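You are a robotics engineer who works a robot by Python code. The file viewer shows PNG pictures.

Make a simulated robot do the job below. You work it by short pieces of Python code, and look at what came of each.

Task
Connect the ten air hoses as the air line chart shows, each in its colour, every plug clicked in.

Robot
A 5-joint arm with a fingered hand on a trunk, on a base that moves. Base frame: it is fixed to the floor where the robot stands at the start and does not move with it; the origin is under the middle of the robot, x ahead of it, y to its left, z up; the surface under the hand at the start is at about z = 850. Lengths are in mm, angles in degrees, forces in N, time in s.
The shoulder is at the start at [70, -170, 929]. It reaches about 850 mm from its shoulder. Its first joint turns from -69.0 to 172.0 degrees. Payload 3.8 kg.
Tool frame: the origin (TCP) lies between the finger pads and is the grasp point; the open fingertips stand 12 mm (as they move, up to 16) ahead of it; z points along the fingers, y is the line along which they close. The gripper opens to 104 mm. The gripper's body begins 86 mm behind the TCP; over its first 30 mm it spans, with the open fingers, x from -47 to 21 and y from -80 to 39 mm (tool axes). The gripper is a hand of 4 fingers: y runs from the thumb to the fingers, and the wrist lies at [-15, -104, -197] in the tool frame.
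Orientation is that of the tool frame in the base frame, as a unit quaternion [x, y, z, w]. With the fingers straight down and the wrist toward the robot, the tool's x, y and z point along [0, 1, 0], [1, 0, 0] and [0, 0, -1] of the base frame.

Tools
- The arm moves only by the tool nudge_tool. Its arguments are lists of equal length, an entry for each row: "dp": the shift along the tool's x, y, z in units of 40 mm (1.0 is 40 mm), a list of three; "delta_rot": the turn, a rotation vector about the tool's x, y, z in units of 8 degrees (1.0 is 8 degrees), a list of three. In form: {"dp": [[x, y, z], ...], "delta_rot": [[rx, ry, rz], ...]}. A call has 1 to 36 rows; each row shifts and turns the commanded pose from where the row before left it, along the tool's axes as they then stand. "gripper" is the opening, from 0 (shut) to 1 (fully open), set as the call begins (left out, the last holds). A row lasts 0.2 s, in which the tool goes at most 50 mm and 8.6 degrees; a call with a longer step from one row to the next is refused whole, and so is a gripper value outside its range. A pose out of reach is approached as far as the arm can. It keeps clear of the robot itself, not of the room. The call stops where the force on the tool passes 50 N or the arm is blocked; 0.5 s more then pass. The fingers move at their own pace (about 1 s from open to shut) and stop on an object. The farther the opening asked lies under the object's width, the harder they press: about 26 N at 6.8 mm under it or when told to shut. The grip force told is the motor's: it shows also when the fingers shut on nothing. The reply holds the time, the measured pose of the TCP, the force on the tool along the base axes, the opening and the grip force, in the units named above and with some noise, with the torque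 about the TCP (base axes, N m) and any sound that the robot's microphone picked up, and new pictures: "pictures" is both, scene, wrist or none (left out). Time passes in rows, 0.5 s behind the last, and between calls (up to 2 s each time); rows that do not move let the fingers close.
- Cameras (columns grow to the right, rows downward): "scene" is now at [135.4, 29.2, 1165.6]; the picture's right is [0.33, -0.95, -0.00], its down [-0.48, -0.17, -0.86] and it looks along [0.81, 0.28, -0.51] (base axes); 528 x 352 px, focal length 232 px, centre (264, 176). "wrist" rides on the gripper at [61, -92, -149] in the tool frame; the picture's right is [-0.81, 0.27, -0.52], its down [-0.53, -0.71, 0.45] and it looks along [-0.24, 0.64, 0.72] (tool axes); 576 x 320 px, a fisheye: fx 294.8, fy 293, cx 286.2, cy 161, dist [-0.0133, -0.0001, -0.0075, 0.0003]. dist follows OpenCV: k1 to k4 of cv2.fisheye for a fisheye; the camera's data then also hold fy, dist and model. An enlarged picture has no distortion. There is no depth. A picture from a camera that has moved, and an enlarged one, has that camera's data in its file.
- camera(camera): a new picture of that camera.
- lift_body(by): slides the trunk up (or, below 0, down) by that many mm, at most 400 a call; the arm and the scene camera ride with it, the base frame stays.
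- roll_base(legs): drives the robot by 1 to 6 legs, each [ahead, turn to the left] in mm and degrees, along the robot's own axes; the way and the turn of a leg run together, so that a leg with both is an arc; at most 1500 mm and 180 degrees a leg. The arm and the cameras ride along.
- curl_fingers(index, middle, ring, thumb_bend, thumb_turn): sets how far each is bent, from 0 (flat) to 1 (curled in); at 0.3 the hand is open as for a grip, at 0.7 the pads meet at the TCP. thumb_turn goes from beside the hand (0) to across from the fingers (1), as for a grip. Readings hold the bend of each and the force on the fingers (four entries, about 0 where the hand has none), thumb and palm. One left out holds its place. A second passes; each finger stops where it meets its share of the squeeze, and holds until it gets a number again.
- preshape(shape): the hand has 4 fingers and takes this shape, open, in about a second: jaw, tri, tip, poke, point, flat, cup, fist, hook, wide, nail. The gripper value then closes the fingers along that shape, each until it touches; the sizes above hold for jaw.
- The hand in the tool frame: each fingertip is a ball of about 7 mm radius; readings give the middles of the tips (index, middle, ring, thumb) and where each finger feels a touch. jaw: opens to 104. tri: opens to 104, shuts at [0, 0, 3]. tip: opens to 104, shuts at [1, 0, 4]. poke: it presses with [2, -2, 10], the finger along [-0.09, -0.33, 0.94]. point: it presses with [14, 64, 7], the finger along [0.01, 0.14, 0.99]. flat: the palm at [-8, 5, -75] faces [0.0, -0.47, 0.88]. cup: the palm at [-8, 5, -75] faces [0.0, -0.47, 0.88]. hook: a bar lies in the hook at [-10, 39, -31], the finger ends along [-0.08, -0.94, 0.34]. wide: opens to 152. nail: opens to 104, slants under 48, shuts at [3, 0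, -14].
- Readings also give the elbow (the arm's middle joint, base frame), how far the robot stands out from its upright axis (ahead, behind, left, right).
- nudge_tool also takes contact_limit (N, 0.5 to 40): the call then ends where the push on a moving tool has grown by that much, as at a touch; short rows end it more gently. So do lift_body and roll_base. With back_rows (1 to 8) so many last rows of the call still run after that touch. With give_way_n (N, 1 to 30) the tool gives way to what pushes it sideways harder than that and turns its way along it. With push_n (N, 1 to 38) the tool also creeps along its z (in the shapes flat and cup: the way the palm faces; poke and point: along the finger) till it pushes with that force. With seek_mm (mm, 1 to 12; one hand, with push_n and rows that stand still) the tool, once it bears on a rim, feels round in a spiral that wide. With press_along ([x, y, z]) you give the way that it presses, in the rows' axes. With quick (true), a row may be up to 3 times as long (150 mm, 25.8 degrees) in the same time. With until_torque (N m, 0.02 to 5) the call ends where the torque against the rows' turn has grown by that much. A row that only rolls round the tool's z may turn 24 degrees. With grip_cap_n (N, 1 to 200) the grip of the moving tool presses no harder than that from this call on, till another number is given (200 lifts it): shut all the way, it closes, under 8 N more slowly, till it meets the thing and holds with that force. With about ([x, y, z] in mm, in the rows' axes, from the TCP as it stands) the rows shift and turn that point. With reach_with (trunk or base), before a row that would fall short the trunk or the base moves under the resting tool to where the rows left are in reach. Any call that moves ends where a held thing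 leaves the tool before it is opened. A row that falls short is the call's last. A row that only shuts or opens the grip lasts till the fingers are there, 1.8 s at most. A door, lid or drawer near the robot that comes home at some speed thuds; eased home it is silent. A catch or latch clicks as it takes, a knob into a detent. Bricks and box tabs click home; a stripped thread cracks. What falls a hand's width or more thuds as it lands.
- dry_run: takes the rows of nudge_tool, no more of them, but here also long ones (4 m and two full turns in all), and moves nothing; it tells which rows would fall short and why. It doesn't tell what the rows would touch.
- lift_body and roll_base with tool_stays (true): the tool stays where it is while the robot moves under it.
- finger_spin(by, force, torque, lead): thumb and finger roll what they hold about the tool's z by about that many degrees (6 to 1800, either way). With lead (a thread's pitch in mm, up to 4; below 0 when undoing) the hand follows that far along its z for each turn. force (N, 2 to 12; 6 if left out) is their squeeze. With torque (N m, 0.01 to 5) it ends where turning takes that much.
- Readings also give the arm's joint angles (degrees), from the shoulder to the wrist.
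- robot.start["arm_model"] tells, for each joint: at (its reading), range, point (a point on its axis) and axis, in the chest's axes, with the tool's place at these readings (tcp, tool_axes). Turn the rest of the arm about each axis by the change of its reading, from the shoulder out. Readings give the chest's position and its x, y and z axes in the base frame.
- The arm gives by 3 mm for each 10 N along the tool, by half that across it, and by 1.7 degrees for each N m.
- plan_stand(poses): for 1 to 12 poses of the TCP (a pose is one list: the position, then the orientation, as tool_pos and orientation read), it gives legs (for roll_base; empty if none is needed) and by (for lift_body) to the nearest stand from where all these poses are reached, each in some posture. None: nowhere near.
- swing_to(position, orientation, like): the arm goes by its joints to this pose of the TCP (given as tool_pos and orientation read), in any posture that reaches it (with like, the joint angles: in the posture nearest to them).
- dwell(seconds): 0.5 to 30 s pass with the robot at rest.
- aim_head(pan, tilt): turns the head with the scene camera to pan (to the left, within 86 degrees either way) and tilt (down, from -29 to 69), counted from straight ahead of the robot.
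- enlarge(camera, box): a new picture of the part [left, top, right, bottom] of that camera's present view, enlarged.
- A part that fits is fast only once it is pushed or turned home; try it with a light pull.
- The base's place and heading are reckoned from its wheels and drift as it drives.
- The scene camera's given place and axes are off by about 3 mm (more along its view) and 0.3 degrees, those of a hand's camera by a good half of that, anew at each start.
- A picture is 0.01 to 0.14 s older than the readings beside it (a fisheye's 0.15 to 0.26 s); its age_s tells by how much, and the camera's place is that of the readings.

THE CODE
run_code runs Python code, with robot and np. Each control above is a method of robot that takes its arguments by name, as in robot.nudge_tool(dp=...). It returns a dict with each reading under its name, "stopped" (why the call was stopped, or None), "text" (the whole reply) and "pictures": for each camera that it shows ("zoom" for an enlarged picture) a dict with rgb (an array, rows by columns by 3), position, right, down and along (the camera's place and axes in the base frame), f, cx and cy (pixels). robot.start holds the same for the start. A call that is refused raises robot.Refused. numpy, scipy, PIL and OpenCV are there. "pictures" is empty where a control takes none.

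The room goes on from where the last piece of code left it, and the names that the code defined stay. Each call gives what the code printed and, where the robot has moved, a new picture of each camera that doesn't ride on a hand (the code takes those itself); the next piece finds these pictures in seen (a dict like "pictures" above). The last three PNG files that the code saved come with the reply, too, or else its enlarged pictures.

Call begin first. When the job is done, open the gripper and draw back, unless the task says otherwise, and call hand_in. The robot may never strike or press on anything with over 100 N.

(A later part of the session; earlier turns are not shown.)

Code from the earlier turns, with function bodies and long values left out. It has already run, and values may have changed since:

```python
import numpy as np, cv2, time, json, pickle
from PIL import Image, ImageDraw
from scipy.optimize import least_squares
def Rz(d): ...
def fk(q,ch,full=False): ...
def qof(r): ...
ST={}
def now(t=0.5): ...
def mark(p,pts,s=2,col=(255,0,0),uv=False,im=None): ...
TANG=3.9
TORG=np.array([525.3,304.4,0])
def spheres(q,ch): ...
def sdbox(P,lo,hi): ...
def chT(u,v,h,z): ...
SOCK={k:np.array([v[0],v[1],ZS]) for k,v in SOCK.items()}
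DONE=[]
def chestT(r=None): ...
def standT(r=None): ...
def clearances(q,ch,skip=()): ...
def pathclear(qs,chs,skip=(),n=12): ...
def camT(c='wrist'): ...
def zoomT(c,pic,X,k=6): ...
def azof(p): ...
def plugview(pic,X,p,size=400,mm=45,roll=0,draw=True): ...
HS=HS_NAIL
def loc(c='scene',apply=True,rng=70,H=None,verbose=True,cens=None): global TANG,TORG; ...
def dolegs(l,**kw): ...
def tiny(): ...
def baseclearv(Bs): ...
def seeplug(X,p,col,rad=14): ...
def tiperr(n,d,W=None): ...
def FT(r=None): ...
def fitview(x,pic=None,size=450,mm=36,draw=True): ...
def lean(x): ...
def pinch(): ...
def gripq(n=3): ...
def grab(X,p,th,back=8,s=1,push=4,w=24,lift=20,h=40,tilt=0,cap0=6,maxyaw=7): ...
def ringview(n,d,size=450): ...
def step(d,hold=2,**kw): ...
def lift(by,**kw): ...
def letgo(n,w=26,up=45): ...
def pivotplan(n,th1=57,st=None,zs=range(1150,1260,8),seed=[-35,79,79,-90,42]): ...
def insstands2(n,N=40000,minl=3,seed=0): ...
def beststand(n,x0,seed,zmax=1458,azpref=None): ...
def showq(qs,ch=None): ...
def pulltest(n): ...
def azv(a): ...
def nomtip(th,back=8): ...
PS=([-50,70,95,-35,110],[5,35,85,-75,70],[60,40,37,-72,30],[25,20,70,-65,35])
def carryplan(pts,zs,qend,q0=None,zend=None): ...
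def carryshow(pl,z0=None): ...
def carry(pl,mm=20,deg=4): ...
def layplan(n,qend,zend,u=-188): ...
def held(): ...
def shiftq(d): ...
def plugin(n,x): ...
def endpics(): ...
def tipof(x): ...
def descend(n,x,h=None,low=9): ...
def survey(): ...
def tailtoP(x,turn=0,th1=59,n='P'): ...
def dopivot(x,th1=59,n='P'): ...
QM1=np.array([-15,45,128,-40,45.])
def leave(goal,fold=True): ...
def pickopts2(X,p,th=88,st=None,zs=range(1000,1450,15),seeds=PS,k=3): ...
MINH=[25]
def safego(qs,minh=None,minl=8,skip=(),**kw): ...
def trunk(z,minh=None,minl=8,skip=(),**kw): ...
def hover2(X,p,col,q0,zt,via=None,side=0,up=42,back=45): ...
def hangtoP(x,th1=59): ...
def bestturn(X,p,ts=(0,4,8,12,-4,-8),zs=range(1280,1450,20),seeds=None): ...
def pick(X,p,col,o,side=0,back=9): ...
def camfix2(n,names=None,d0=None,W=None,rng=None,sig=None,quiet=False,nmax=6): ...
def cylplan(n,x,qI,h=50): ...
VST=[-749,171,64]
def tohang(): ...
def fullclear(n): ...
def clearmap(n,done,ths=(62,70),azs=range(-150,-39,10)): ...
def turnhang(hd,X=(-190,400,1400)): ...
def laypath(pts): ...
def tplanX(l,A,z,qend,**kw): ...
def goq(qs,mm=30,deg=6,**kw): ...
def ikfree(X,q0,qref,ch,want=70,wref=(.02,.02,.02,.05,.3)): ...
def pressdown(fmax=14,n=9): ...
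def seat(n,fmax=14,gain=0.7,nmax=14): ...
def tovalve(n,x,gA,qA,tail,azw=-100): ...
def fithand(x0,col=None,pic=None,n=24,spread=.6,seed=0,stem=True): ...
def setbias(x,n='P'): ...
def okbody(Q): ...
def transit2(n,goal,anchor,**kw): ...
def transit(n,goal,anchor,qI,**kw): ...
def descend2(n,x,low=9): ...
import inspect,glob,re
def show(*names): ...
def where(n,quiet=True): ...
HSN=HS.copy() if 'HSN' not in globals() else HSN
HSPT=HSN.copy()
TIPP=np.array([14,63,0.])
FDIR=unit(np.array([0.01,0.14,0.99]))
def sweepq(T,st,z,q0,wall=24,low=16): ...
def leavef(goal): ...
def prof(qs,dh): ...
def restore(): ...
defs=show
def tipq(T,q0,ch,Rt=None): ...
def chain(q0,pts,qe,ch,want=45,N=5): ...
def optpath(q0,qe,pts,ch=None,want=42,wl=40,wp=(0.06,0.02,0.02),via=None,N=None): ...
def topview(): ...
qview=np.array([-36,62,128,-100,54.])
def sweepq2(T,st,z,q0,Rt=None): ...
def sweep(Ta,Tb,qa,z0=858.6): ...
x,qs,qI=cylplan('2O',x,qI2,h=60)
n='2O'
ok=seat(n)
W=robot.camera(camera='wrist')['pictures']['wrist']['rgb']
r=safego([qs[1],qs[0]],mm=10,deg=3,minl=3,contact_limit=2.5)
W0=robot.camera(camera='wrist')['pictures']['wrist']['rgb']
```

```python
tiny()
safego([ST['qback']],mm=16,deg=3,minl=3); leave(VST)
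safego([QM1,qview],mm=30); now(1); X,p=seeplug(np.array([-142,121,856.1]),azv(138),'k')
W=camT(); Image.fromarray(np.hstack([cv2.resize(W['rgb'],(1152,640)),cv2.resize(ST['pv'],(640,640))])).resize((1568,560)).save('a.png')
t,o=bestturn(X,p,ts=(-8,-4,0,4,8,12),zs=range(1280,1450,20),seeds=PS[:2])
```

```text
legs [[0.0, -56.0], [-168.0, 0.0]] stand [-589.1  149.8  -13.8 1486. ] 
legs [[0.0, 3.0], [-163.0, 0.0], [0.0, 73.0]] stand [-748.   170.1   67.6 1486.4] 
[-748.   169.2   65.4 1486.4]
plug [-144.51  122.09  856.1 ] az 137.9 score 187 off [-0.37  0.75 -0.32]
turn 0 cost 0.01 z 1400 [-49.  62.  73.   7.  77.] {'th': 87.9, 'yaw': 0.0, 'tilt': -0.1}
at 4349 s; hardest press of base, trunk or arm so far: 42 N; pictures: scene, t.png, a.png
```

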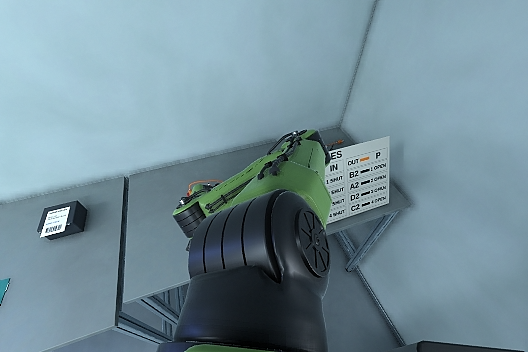

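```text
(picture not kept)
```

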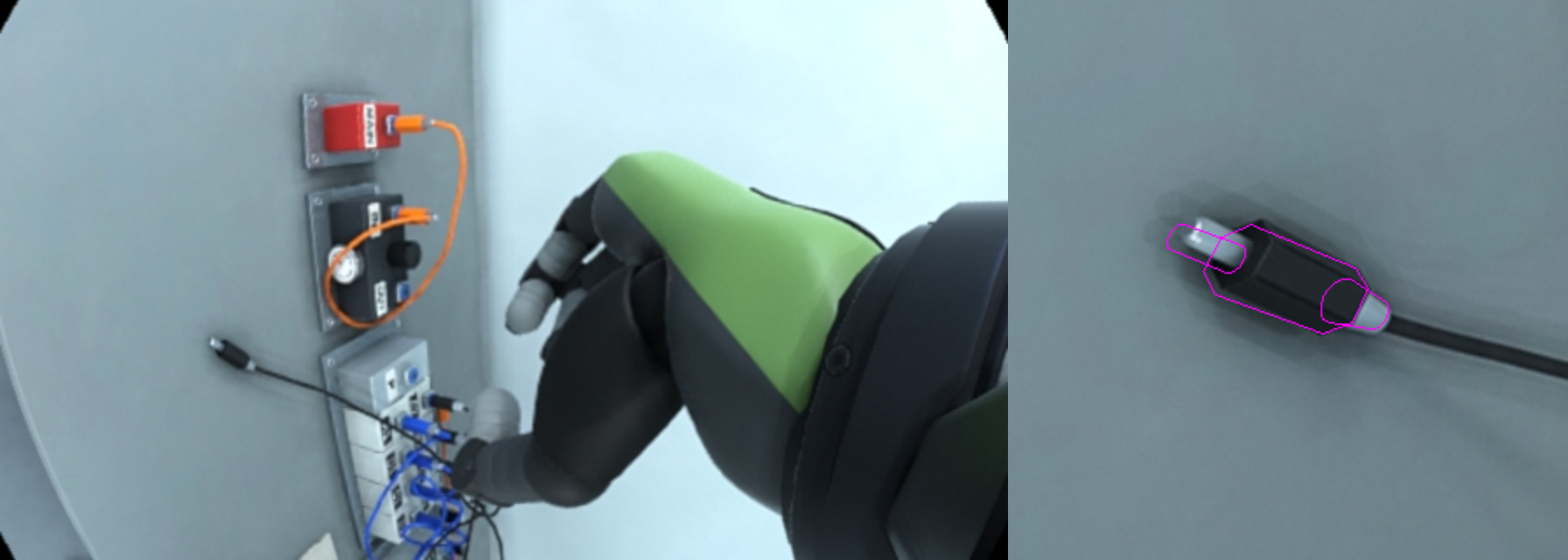

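```python
tiny()
X=X+[1.5,0,0]; p=azv(134); o=pickopts2(X,p,zs=range(1370,1445,10),seeds=[o[2]],k=1)[0]
X,p=hover2(X,p,'k',o[2],o[1],side=8,back=40); print(X,azof(p))
W=camT(); Image.fromarray(np.hstack([cv2.resize(np.array(mark(W,[X],1)),(864,480)),cv2.resize(ST['pv'],(480,480))])).save('a.png')
```

```text
cost 0.16 z 1410 [-47.  59.  73.   3.  77.] hard 82 {'th': 88.6, 'yaw': -0.2, 'tilt': 0.4}
plug [-145.13  120.55  856.1 ] az 130.0 score 174 off [-0.2  -0.76  0.44]
[-145.13  120.55  856.1 ] 129.99088858712452
at 4356 s; hardest press of base, trunk or arm so far: 42 N; pictures: scene, t.png, a.png
```

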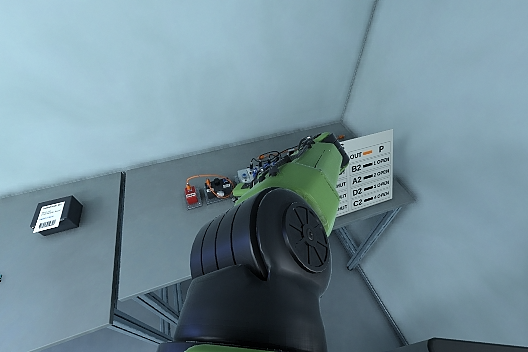

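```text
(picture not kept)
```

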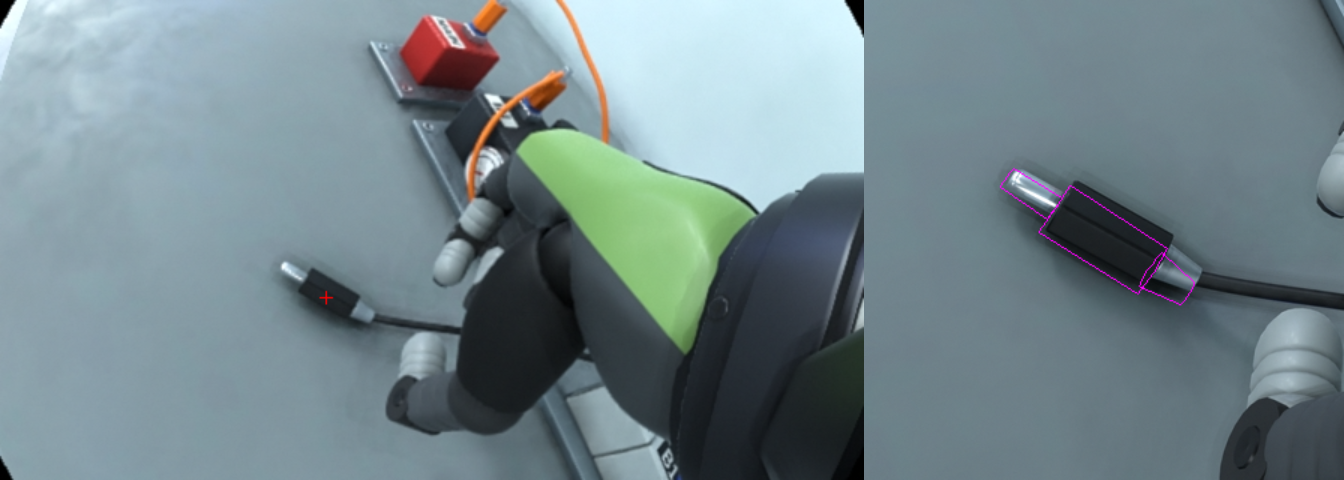

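```python
tiny()
p=azv(133); X=X+1.4*azv(43); ST['col']='k'
zw=zoomT('wrist',camT(),X,3.5); pv=plugview(zw,X,p,360,55)
x0=grab(X,p,88,back=9); now(1); g=gripq(); print(g); x=fithand(x0); ST['tip']=tipof(x)
Image.fromarray(np.hstack([cv2.resize(pv,(450,450)),fitview(x)])).save('a.png')
if g[0]<2.3:
    trunk(1478,minl=0); held(); q0=qof(ST['r']); print(pinch().round())
    qs=optpath(q0,[-40,66,112,-100,52],[(-140,115,960),(-135,110,1000),(-130,105,1040)],want=70,wl=70,wp=(.04,.04,.04)); showq(qs); print(pathclear([q0]+qs,chestT()))
```

```text
grab [87.6, 0.1, -0.4] down [1.7 1.5 0.3] (3.0, 0.0) on table (0.6, 14.3, 26.1) lifted (0.0, 13.7, 26.1)
(0.3, 14.5, 25.8)
inhand th=-89.1 yaw=-4.1 roll=-22 tip=[ 37.6  -4.2 -15.3] (+-0.1) score=0.35 axis-mid=[ 0.   0.1 -0.5] grip at -9.2
[-139.  113.  929.]
[-52.  65.  90. -30.  70.] [-136.  117.  952.] x [-0.67  0.66 -0.35] z [ 0.17 -0.32 -0.93] hard 169 low 88
[-50.  67. 101. -60.  63.] [-132.  111.  996.] x [-0.53  0.57 -0.63] z [ 0.29 -0.57 -0.77] hard 191 low 115
[-45.  66. 107. -80.  58.] [-130.  105. 1040.] x [-0.38  0.5  -0.78] z [ 0.31 -0.72 -0.62] hard 190 low 149
[ -40.   66.  112. -100.   52.] [-139.  105. 1092.] x [-0.25  0.41 -0.88] z [ 0.27 -0.84 -0.47] hard 199 low 196
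(np.float64(94.3), np.float64(71.9), np.float64(204.6))
at 4370 s; hardest press of base, trunk or arm so far: 42 N; pictures: scene, t.png, a.png
```

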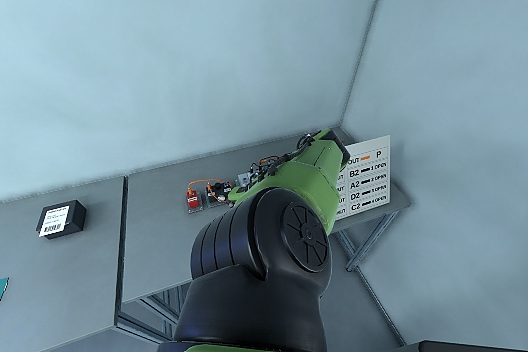

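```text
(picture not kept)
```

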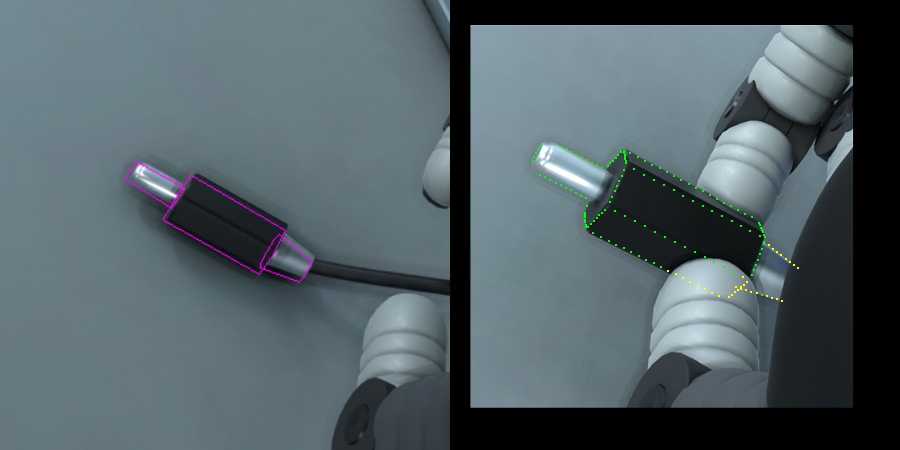

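```python
tiny()
safego(qs[:3],mm=14,deg=3); held(); print(FT().round(1))
if abs(standT()[2]-64)>0.8: dolegs([0,0,64-standT()[2]]); held()
x=fithand(x,n=12); ST['tip']=tipof(x); qP,zP=pivotplan('P',54)
pl=carryplan([(-95,85,1045),(-45,65,1040)],[1410,1350],qP,zend=zP+95); carryshow(pl); assert all(q[3]<0 for q,z in pl); carry(pl); print(gripq())
W=robot.camera(camera='wrist')['pictures']['wrist']['rgb']
Image.fromarray(cv2.resize(W,(1152,640))).save('a.png')
```

```text
[0.2 0.7 0.4]
legs [[0.0, -1.0]] stand [-747.3  168.3   64.  1480.3] 
inhand th=-88.7 yaw=-2.4 roll=-22 tip=[ 37.9  -3.4 -15.3] (+-0.0) score=0.38 axis-mid=[ 0.   0.  -0.8] grip at -9.5
pivot plan cost 1.59 z 1206 [-42.  84.  88. -92.  47.] [  14.   66.   55. -105.   35.] low [15. 25. 30. 24. 16. 18. 20. 13. 10.] hard 105
[-51.  79. 110. -91.  54.] 1410 [ -95.   85. 1045.] x [-0.3  0.2 -0.9] [169. 151. 278.]
[-48.  82. 102. -97.  50.] 1350 [ -45.   65. 1040.] x [-0.1  0.1 -1. ] [159. 139. 237.]
[-42.  84.  88. -92.  47.] 1301 [  24.   40. 1035.] x [ 0.   0.1 -1. ] [168. 110. 172.]
(-0.0, 14.2, 26.1)
at 4388 s; hardest press of base, trunk or arm so far: 42 N; pictures: scene, t.png, a.png
```

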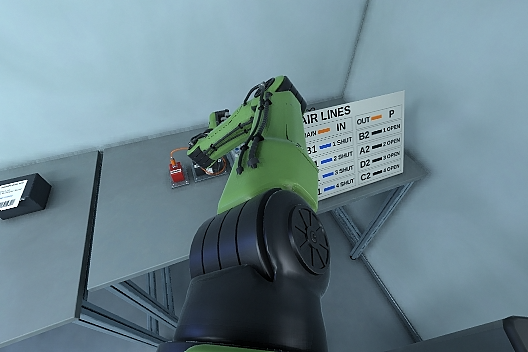

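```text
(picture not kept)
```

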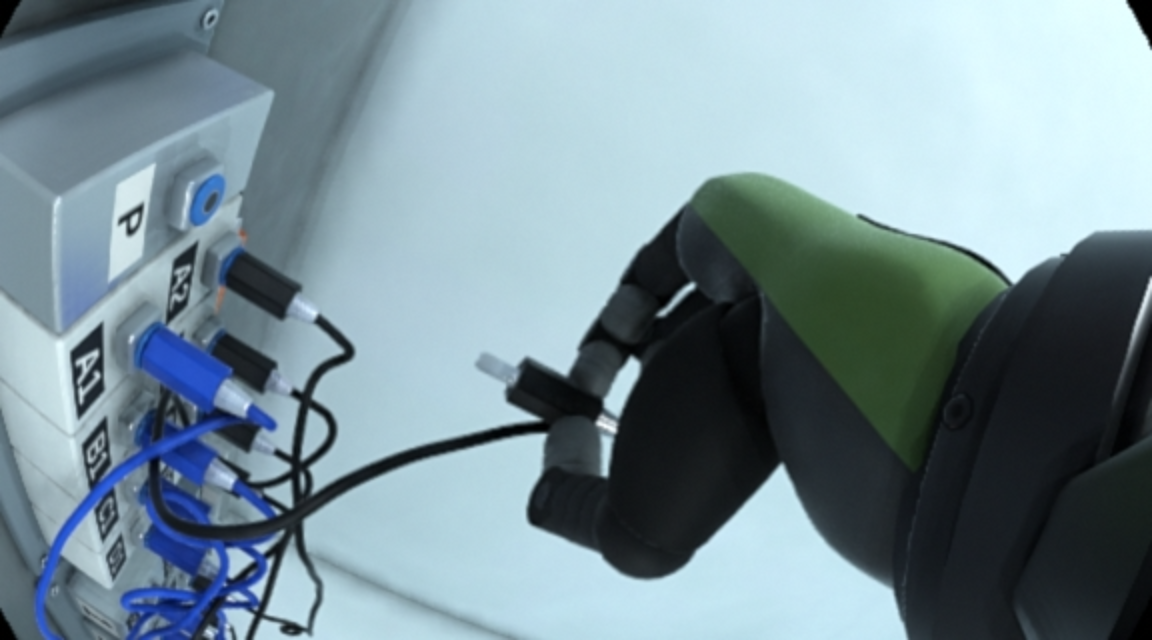

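```python
tiny()
x=dopivot(x,54); lift(50); now(1); x=fithand(x,n=16); print(gripq())
W=robot.camera(camera='wrist')['pictures']['wrist']['rgb']
Image.fromarray(np.hstack([cv2.resize(W,(810,450)),fitview(x)])).save('a.png')
nomtip(69); g2,qI2=beststand('1O',[-425,112,51,1420],np.array([2,44,27,-97,58.]),zmax=1430); ST['tip']=tipof(x)
```

```text
inhand th=-87.3 yaw=-2.8 roll=-23 tip=[ 37.1  -3.2 -13.4] (+-0.0) score=0.43 axis-mid=[-0.   0.   0.2] grip at -8.8
fix [-0.2 -0.2  0.1] P:0.67/0.0
inhand th=-87.4 yaw=-3.0 roll=-23 tip=[ 37.1  -3.3 -13.7] (+-0.0) score=0.41 axis-mid=[-0. -0.  0.] grip at -8.8
fix [ 1.4 -0.3 -0.6] P:0.84/0.0 OUT:0.81/0.1
over P [ 0.8 -0.4  8.5] lean [ 0.1 -0.2]
enter 0 [-0.4  0.9  2.4] 1.3:0.1 3.0:1.5 4.7:2.3 at along -0.9 side -0.5
inhand th=-87.3 yaw=-2.8 roll=-19 tip=[ 36.6  -2.9 -13.3] (+-0.4) score=0.40 axis-mid=[0.  0.7 0.6] grip at -8.9
pivot F [[0.7, -0.4, 1.9], [0.2, -1.3, 1.2], [0.0, -0.7, 1.5]] out 0.1 []
inhand th=-60.9 yaw=-1.6 roll=-24 tip=[31.5 -2.8  0.9] (+-0.0) score=0.42 axis-mid=[ 0.5 -0.8 -0.9] grip at -8.1
(2.9, 12.8, 26.3)
inhand th=-62.4 yaw=-2.5 roll=-24 tip=[32.1 -3.6 -0.4] (+-0.1) score=0.44 axis-mid=[ 0.7 -1.1 -1.4] grip at -8.1
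(2.6, 13.5, 26.6)
1O stand [-480.  135.   55. 1430.] cost 0.87 [ -1.  46.  28. -95.  57.] e 0.0 hard 57 low 24 arm 46 base 53 az -108
at 4422 s; hardest press of base, trunk or arm so far: 42 N; pictures: scene, t.png, a.png
```

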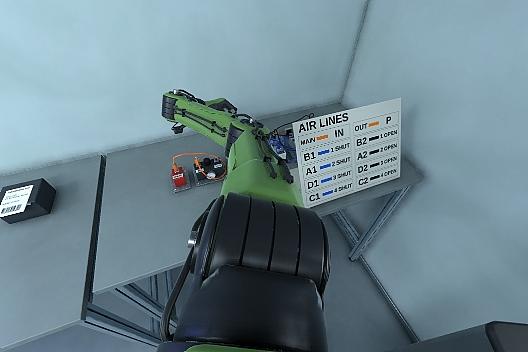

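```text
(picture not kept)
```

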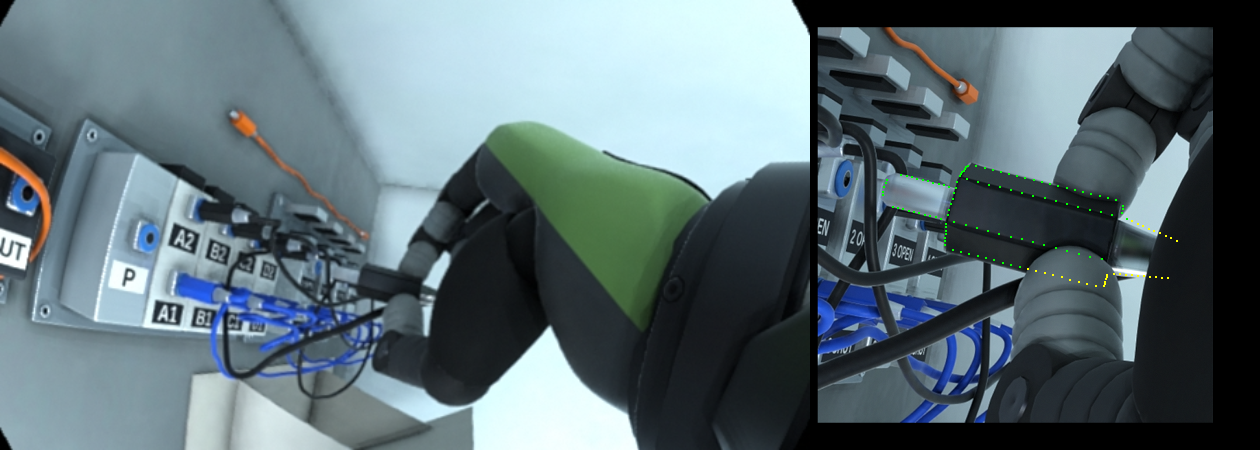

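```python
tiny()
r=lift(1474-standT()[3],contact_limit=3); now(1); print(r['stopped'],pinch().round(),FT().round(1),gripq())
W=camT(); z=zoomT('wrist',W,[20,-50,960],2.2)['rgb']
Image.fromarray(np.hstack([cv2.resize(W['rgb'],(810,450)),cv2.resize(z,(810,450))])).save('a.png')
```

```text
None [  19.   42. 1205.] [ 0.1 -0.1 -0.5] (3.0, 13.3, 26.4)
at 4434 s; hardest press of base, trunk or arm so far: 42 N; pictures: scene, t.png, a.png
```

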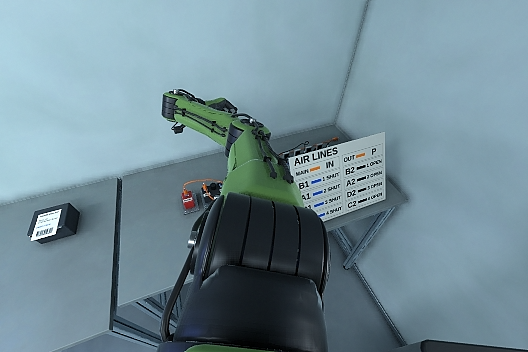

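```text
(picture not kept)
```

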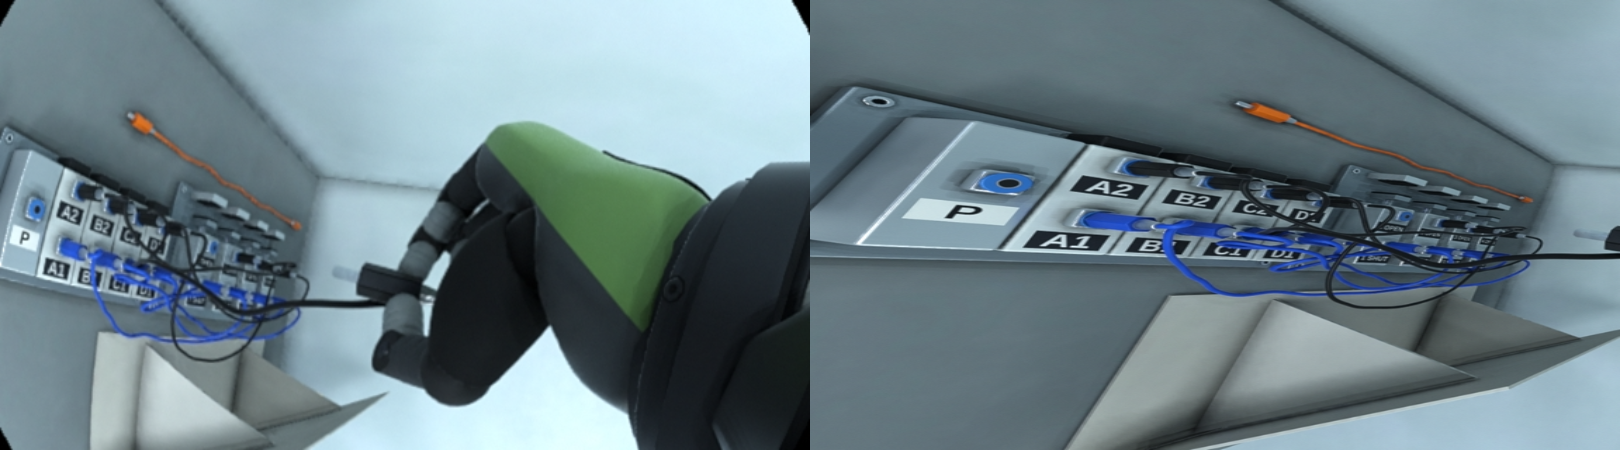

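```python
tiny()
n='1O'; ST['anchor']='B2'; transit(n,g2,'B2',qI2,tmax=305); print(standT(), gripq())
x,qs,qI=cylplan(n,x,qI2,h=60); ST['qback']=qof(ST['r'])
W=robot.camera(camera='wrist')['pictures']['wrist']['rgb']
Image.fromarray(np.hstack([cv2.resize(W,(810,450)),fitview(x)])).save('a.png')
```

```text
cost 6.3 bad [] hard 83 low 110 tether 277 last [ 93. 115. 175.] base 60 end [-481.  128.   54. 1474.]
stand [-661.9  152.9  -11.1 1474.2] (0.5, 12.9, 26.0)
loc n=7/7 score=0.87 rot=1.48 shift=[ 2.73 19.61] res=0.7 MAIN IN OUT P A1 B1 C1
cost 3.7 bad [] hard 85 low 133 tether 274 last [ 90. 119. 186.] base 53 end [-480.  135.   55. 1474.]
stand [-476.   133.1   56.7 1472.8] (0.0, 13.7, 25.6)
loc: too few ['MAIN', 'IN']
[-476.9  135.7   56.7 1473.5] [-23.7  59.2 106.  -89.3  36.4] [ 164.   58. 1075.]
[-476.85  135.72   56.65 1473.5 ] (0.1, 12.3, 25.8)
inhand th=-69.9 yaw=-3.7 roll=-25 tip=[33.7 -3.3 -3. ] (+-0.0) score=0.42 axis-mid=[-0.   0.1  0. ] grip at -7.6
cost 1.12 z 1432 [ -1.  46.  25. -94.  58.] e 0.0 hard 65 low 23 arm 43 base 51 az -108
[ -18.   49.   65. -101.   49.] [  99. -160. 1010.] x [ 0.1   0.33 -0.94] z [-0.51 -0.8  -0.33] hard 85 low 56
[  2.  47.  22. -98.  58.] [  50. -223. 1003.] x [ 0.33  0.07 -0.94] z [-0.82 -0.47 -0.32] hard 94 low 62
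[[165, -21, 1052], [142, -95, 1027], [99, -160, 1010], [96, -188, 1007], [79, -210, 1005], [50, -223, 1003]] [ 76.  56. 101.]
at 4486 s; hardest press of base, trunk or arm so far: 42 N; pictures: scene, t.png, a.png
```

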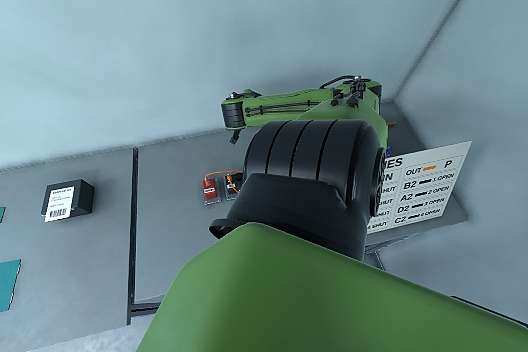

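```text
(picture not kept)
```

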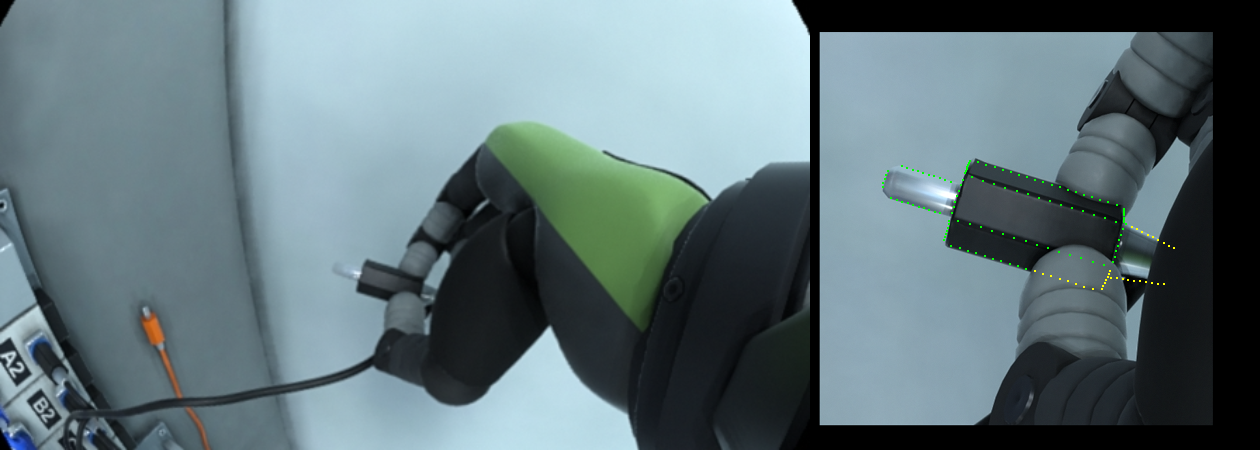

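```python
tiny()
q0=qof(ST['r']); qh=q0+(qs[0]-q0)*0.55; safego(qh,mm=14,deg=3); now(1); held(); o=loc('wrist'); print(standT())
W=camT(); Image.fromarray(np.array(mark(W,[SOCK[k] for k in ('P','1O','1S','D2','A2')],2))).save('a.png')
```

```text
loc: too few []
[-475.77  134.7    56.65 1482.7 ]
at 4490 s; hardest press of base, trunk or arm so far: 42 N; pictures: scene, t.png, a.png
```

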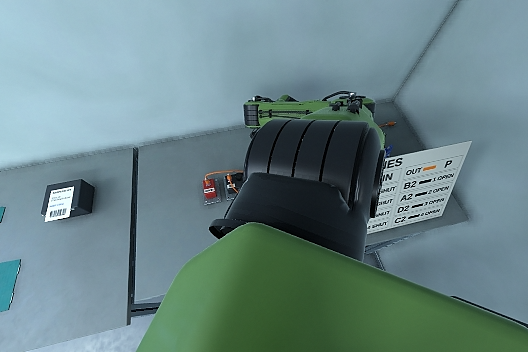

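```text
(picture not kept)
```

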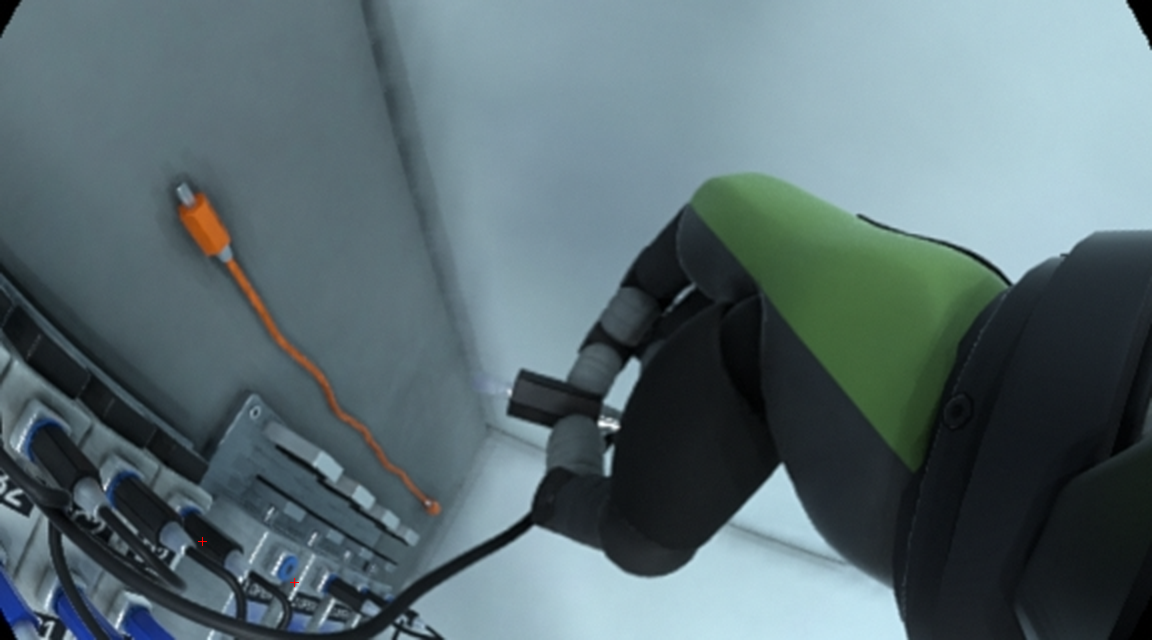

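```python
tiny()
code='''
def fixby(A,B):
    global TANG,TORG
    c=standT()[:2]; a=np.array(A[:2])-c; b=np.array(B[:2])-c; an=np.degrees(np.arctan2(a[0]*b[1]-a[1]*b[0],a@b)); R2=Rz(an)[:2,:2]; t=np.array(B[:2])-R2@np.array(A[:2])
    TANG=TANG-an; TORG=TORG-Rz(TANG)@np.r_[t,0]; print('rot %.2f'%an,standT().round(1))
'''
open('lib88.py','w').write(code); exec(code)
Xo2,po2=seeplug(np.array([156,-72,856.1]),azv(90),'o'); pv=ST['pv']; fixby(Xo2,[154.8,-83.6])
W=camT(); Image.fromarray(np.hstack([np.array(mark(W,[SOCK[k] for k in ('P','1O','1S','D2','C2','B2')],2)),cv2.resize(pv,(640,640))])).resize((1568,560)).save('a.png')
x,qs,qI=cylplan(n,x,qI2,h=60)
```

```text
plug [157.89 -68.5  856.1 ] az 92.8 score 204 off [-0.4  -0.08  0.42]
rot -1.32 [-474.   134.1   55.3 1482.7]
inhand th=-69.1 yaw=-3.6 roll=-29 tip=[33.8 -4.  -4. ] (+-0.0) score=0.42 axis-mid=[ 0.5 -0.6 -1.4] grip at -7.4
cost 0.94 z 1432 [ -1.  45.  28. -96.  59.] e 0.0 hard 58 low 24 arm 45 base 51 az -109
[ -11.   49.   59. -105.   53.] [ 104. -165. 1020.] x [ 0.25  0.28 -0.93] z [-0.6  -0.7  -0.38] hard 90 low 72
[  2.  47.  25. -99.  58.] [  49. -223. 1003.] x [ 0.34  0.07 -0.94] z [-0.82 -0.46 -0.34] hard 92 low 61
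[[140, -117, 1029], [124, -144, 1024], [104, -165, 1020], [93, -189, 1013], [75, -208, 1007], [49, -223, 1003]] [ 87.  61. 103.]
at 4491 s; hardest press of base, trunk or arm so far: 42 N; pictures: scene, t.png, a.png
```

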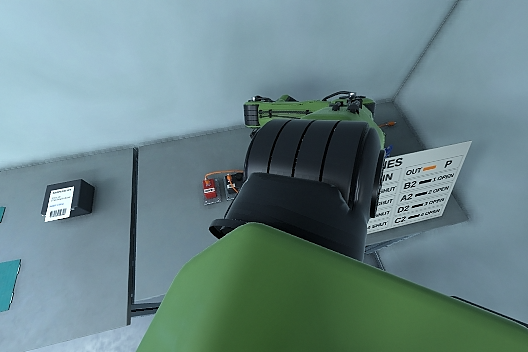

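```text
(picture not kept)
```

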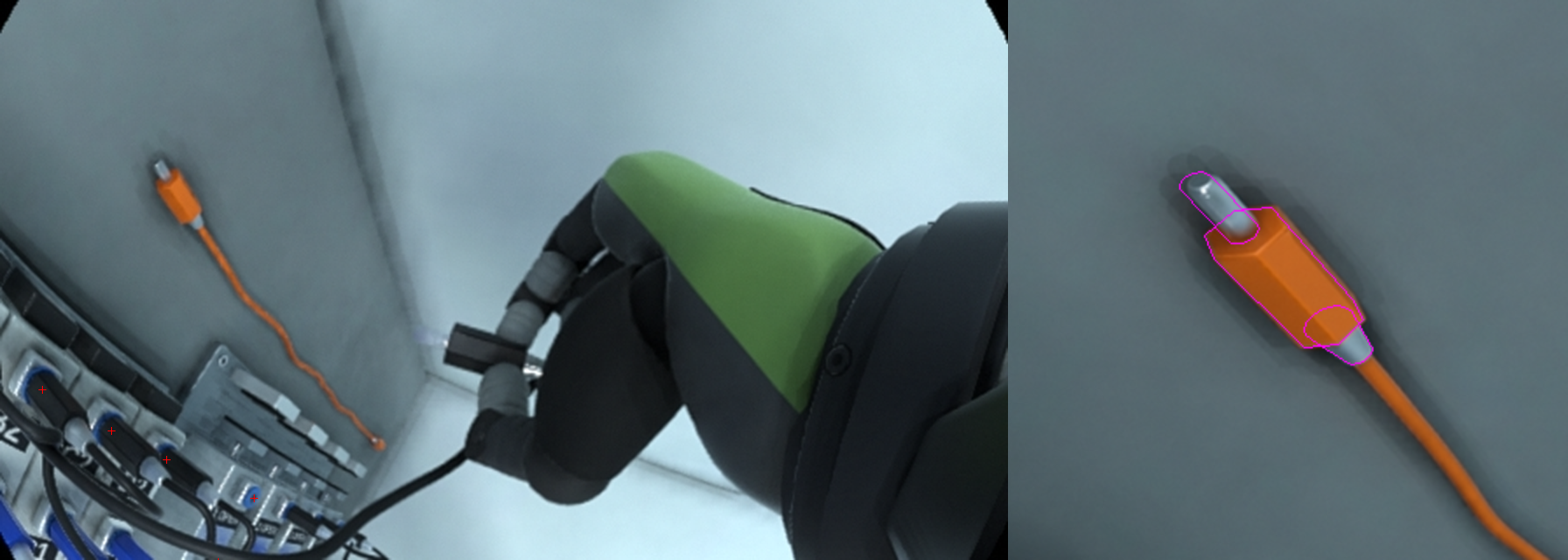

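```python
tiny()
r=safego(qs,mm=12,deg=3); now(1); held()
x=fithand(x,n=20); ST['tip']=tipof(x); ST['d']=camfix2(n); print(gripq(),FT().round(1), tiperr(n,ST['d']) if ST['d'] is not None else None)
W=robot.camera(camera='wrist')['pictures']['wrist']['rgb']
Image.fromarray(np.hstack([cv2.resize(W,(810,450)),fitview(x)])).save('a.png')
```

```text
inhand th=-69.0 yaw=-3.9 roll=-30 tip=[33.9 -4.  -4. ] (+-0.1) score=0.40 axis-mid=[ 0.5 -0.6 -1.3] grip at -7.7
fix [ 0.2 -0.2  0.2] 1O:0.65/0.0
(0.3, 12.7, 25.8) [-0.   0.1  0.3] (array([ 0.27, -2.08, 57.97]), array([ 0.  , -0.03, -1.  ]))
at 4500 s; hardest press of base, trunk or arm so far: 42 N; pictures: scene, t.png, a.png
```

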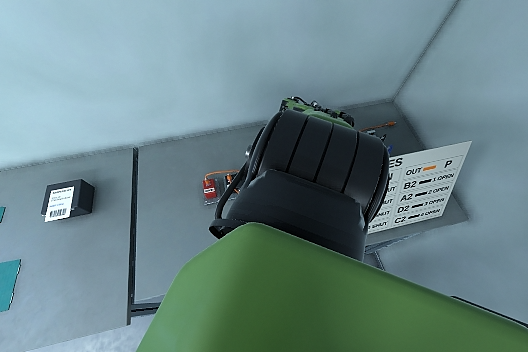

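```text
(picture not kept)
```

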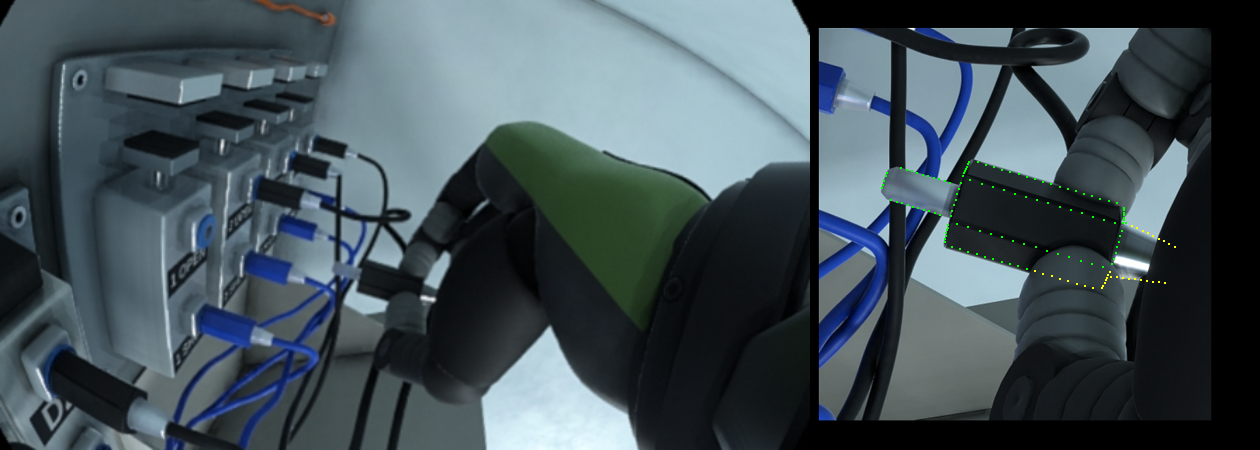

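```python
tiny()
x=descend2(n,x); setbias(x,n); fullclear(n); print(gripq(),FT().round(1),standT())
W=robot.camera(camera='wrist')['pictures']['wrist']['rgb']
Image.fromarray(np.hstack([cv2.resize(W,(810,450)),fitview(x)])).save('a.png')
```

```text
inhand th=-70.4 yaw=-4.8 roll=-29 tip=[33.7 -3.6 -3.1] (+-0.0) score=0.46 axis-mid=[-0.2 -0.   0.4] grip at -7.9
fix [ 0.5  0.1 -1.1] 1O:0.63/0.0
over 1O [1.1 2.4 8.2] lean [-1.2 -0.4] [  6.  47.  18. -96.  57.] z 1432
at depth: hard 76 [23 21 27 35 38 43 26 31 25 32 49 28 39 44 52 62 75 74 47 35 47 46 70] arm 55
(0.5, 12.9, 25.5) [-0.3  0.1 -0.1] [-474.71  134.43   55.34 1432.3 ]
at 4505 s; hardest press of base, trunk or arm so far: 42 N; pictures: scene, t.png, a.png
```

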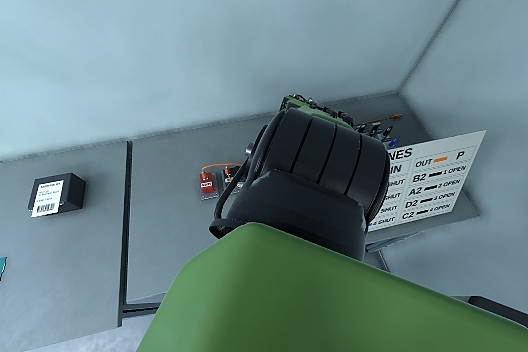

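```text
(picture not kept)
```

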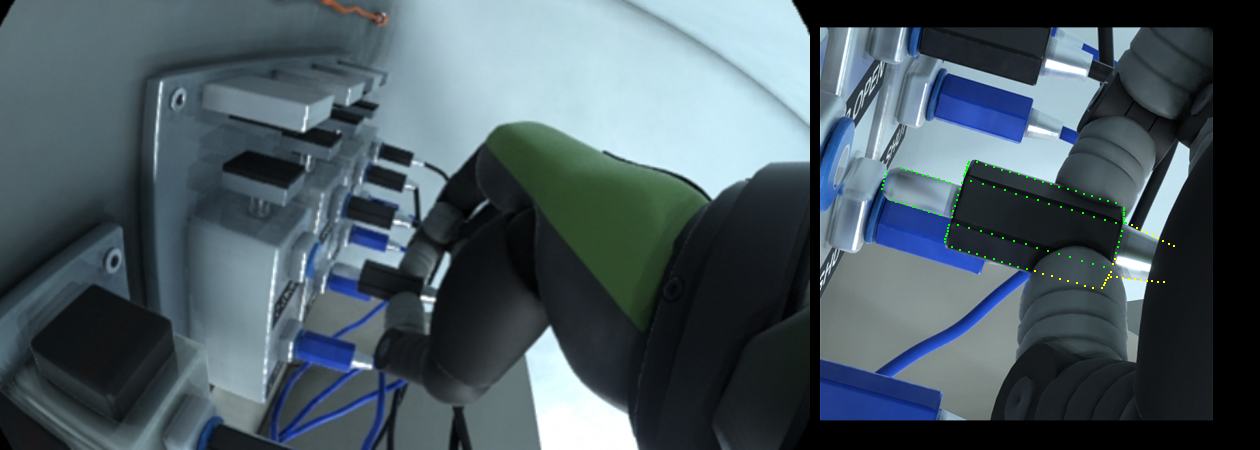

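```python
tiny()
try:
    x=plugin(n,x)
finally:
    print(gripq(),FT().round(1),standT())
    W=robot.camera(camera='wrist')['pictures']['wrist']['rgb']
    Image.fromarray(np.hstack([cv2.resize(W,(810,450)),ringview(n,ST['d'],450)])).save('a.png')
```

```text
enter 0 [1.3 1.6 3.1] 0.6:0.1 1.4:1.4 3.6:2.5 4.9:3.5 at along -3.7 side -0.3
inhand th=-65.3 yaw=-2.4 roll=-25 tip=[32.2 -1.9 -1.1] (+-0.0) score=0.41 axis-mid=[ 0.2  0.1 -0.5] grip at -7.4
4.9:2.7(-0.1,-0.5|-0,-2) 6.4:4.4(-0.4,-1.4|-0,-2) 7.6:6.9(-0.0,-1.7|-1,-2) 8.4:9.8(0.1,-0.8|0,-2) 10.7:8.6(-0.2,-1.3|-1,-2) ['heard: snap'] 12.7:10.4(-0.2,-1.3|-2,-2) 13.3:15.1(-0.4,-1.5|-3,-1)
snap True [-2.6 -1.  15.1]
pull [15.2, 0.7, -6.1] depth 10.3 []
(-0.1, 13.1, 25.9) [-0.6 -2.2  1.5] [-475.5   134.65   55.33 1412.1 ]
at 4527 s; hardest press of base, trunk or arm so far: 42 N; pictures: scene, t.png, a.png
```

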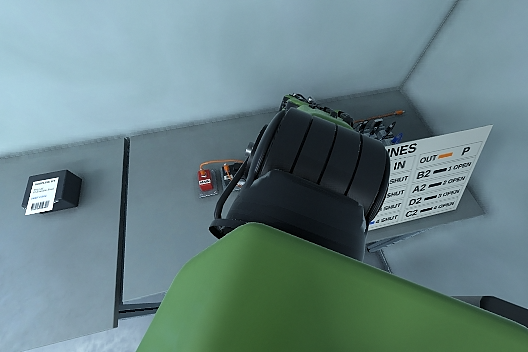

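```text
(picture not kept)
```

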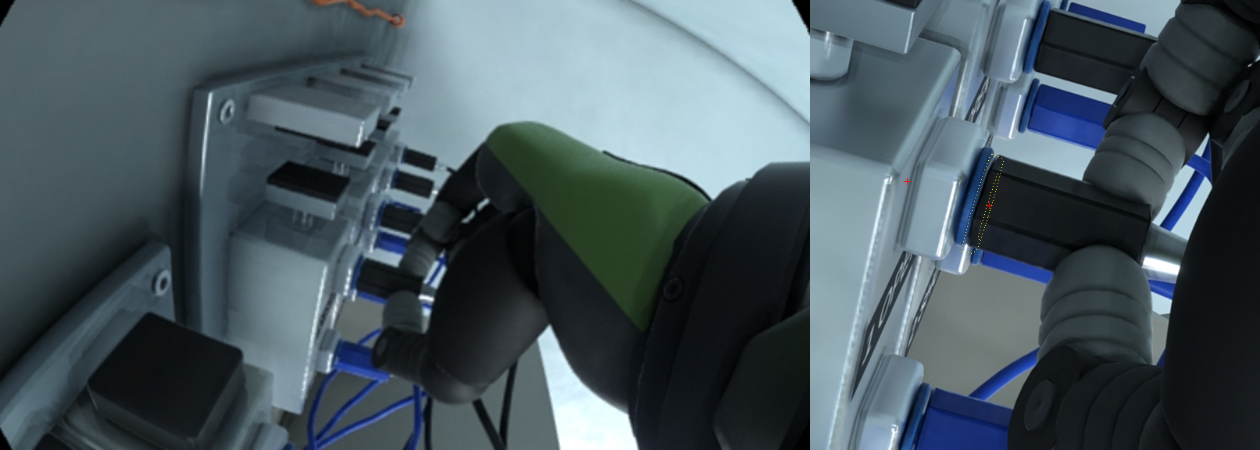

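```python
tiny()
letgo(n,up=45); W0=robot.camera(camera='wrist')['pictures']['wrist']['rgb']
r=lift(1482-standT()[3],contact_limit=3); now(1); print(r['stopped'],FT().round(1),ST['r']['finger forces'])
if not r['stopped']:
    r=safego([qs[1],qs[0]],mm=10,deg=3,minl=3,contact_limit=2.5); now(1); print(r['stopped'],FT().round(1))
W=robot.camera(camera='wrist')['pictures']['wrist']['rgb']
Image.fromarray(np.hstack([cv2.resize(W0,(810,450)),cv2.resize(W,(810,450))])).save('a.png')
```

```text
let go [-0.1 -0.2  0.1]  []
None [ 0.1 -0.1  0.2] [0.0, 0.1, 0.0, 0.1, 0.1, 0.0]
None [ 0.   0.  -0.3]
at 4541 s; hardest press of base, trunk or arm so far: 42 N; pictures: scene, t.png, a.png
```

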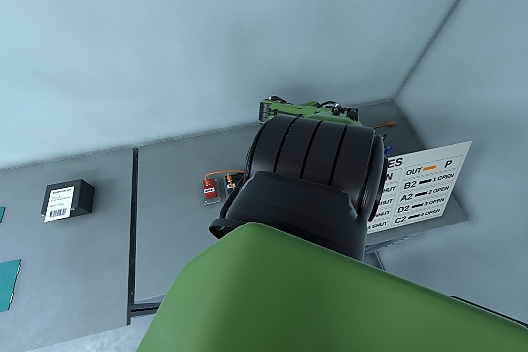

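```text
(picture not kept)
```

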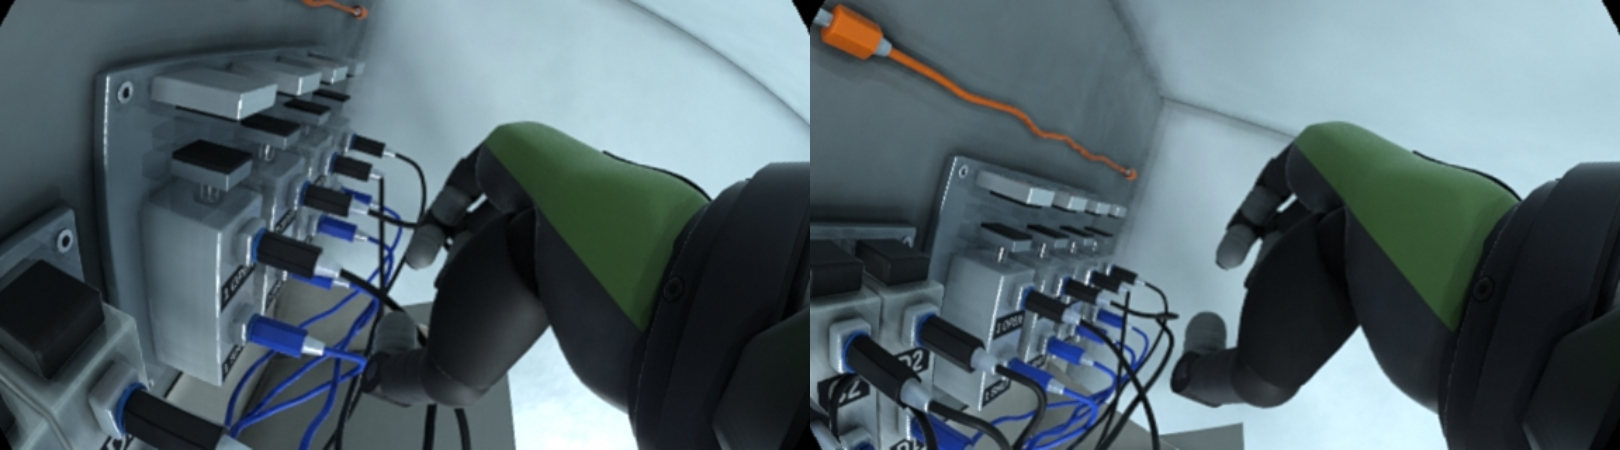

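```python
tiny()
safego([qh,ST['qback']],mm=16,deg=3,minl=3)
defs('insstands2'); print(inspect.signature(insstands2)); print(DONE)
Xo=np.array([154.8,-83.6,856.1]); po=azv(89); MINH[0]=25
t,o=bestturn(Xo,po,ts=(-8,-4,0,4,8,12),zs=range(1280,1450,15),seeds=[np.array([-55,70,74,-15,120.]),np.array([0,30,70,-70,70.])])
st=standT(); a,b=clearances(o[2],chT(st[0],st[1],st[2]+t,o[1])); print(a.min().round(),b.round(),baseclearv(np.array([[st[0],st[1],st[2]+t,o[1]]])))
```

```text
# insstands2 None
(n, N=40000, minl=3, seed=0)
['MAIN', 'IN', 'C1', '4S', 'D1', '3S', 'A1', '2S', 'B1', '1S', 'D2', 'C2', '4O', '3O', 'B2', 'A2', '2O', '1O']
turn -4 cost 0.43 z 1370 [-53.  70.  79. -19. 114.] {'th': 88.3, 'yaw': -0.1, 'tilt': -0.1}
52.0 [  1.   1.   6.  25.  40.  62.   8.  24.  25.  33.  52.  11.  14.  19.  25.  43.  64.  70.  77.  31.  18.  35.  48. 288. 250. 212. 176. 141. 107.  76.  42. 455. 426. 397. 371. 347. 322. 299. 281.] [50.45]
at 4546 s; hardest press of base, trunk or arm so far: 42 N; pictures: scene, t.png
```

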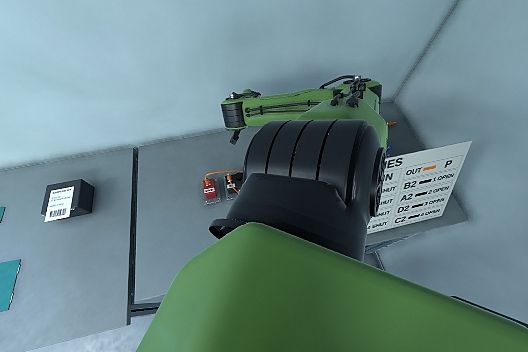

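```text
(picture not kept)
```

```python
tiny()
HS[:]=HSPT
def sdhose(P): return sdbox(P,[-80,-440,850],[66,15,1015])
def sweepq3(T,st,z,q0):
    ch=chT(*st[:3],z); lo=np.array([-58,0,30,-100,-160]); hi=np.array([150,78,128,100,160.])
    def f(y):
        P,R=fk(y,ch); a,b=clearances(y,ch); Cs,rs=spheres(y,ch); fd=R@FDIR
        return np.r_[P+R@TIPP-T,0.25*np.maximum(0,50-a),0.3*np.maximum(0,np.r_[0,20,12,np.full(len(b)-3,20)]-b),0.2*np.maximum(0,20-(sdhose(Cs)-rs)),2*(fd[0]+0.2),2*fd[1],0.01*(y-q0)]
    s=least_squares(f,np.clip(q0,lo+.1,hi-.1),bounds=(lo,hi),max_nfev=60); P,R=fk(s.x,ch); a,b=clearances(s.x,ch); Cs,rs=spheres(s.x,ch)
    return s.cost,s.x,np.linalg.norm(P+R@TIPP-T),a[1:].min(),b[1:].min(),(sdhose(Cs)-rs).min(),R@FDIR,R[:,1]
Ta=np.array([136,-90,858.5]); Tb=np.array([190,-90,858.5]); st=standT(); L=[]
for z in (1380,1410,1440):
    for q0 in ([-55,70,90,-40,130],[-20,50,80,-60,140],[0,40,60,-70,130],[-30,60,80,-60,90],[0,45,50,-70,60]):
        o=sweepq3(Ta,st,z,np.array(q0,float)); o2=sweepq3(Tb,st,z,o[1]); L.append((o[0]+o2[0]+(0.02*np.abs(o[1]-o2[1]).max())**2,z,o,o2))
L.sort(key=lambda a:a[0])
for c,z,o,o2 in L[:5]:
    for k in (o,o2): print('  %.2f z%d'%(c,z),k[1].round(),'e %.1f hard %.0f low %.0f hose %.0f'%k[2:6],k[6].round(2),k[7].round(2))
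HS[:]=HSN
```

```text
1.73 z1440 [ 16.  38.  30. -93.  78.] e 0.4 hard 80 low 16 hose 28 [-0.52 -0.42 -0.74] [ 0.45 -0.89  0.01]
  1.73 z1440 [ 16.  39.  30. -83.  88.] e 0.1 hard 50 low 19 hose 52 [-0.31 -0.37 -0.88] [ 0.42 -0.9   0.07]
  1.96 z1440 [ 16.  38.  30. -93.  78.] e 0.4 hard 80 low 16 hose 28 [-0.52 -0.42 -0.74] [ 0.45 -0.89  0.01]
  1.96 z1440 [ 16.  39.  30. -83.  88.] e 0.1 hard 50 low 19 hose 52 [-0.31 -0.37 -0.88] [ 0.42 -0.9   0.07]
  2.32 z1440 [ 16.  39.  30. -93.  44.] e 0.1 hard 72 low 11 hose 20 [-0.64 -0.56 -0.53] [ 0.65 -0.68 -0.33]
  2.32 z1440 [ 16.  39.  30. -83.  87.] e 0.0 hard 50 low 19 hose 52 [-0.31 -0.37 -0.87] [ 0.43 -0.9   0.07]
  2.49 z1410 [  18.   40.   30. -100.   51.] e 0.2 hard 56 low 12 hose 28 [-0.68 -0.5  -0.54] [ 0.56 -0.79 -0.24]
  2.49 z1410 [ 18.  42.  32. -91.  71.] e 0.1 hard 50 low 17 hose 52 [-0.46 -0.44 -0.77] [ 0.53 -0.85 -0.02]
  2.65 z1440 [ 16.  39.  30. -93.  44.] e 0.1 hard 72 low 11 hose 20 [-0.64 -0.56 -0.53] [ 0.65 -0.68 -0.33]
  2.65 z1440 [ 16.  39.  30. -83.  87.] e 0.0 hard 50 low 19 hose 52 [-0.31 -0.37 -0.87] [ 0.43 -0.9   0.07]
at 4546 s; hardest press of base, trunk or arm so far: 42 N; pictures: t.png
```

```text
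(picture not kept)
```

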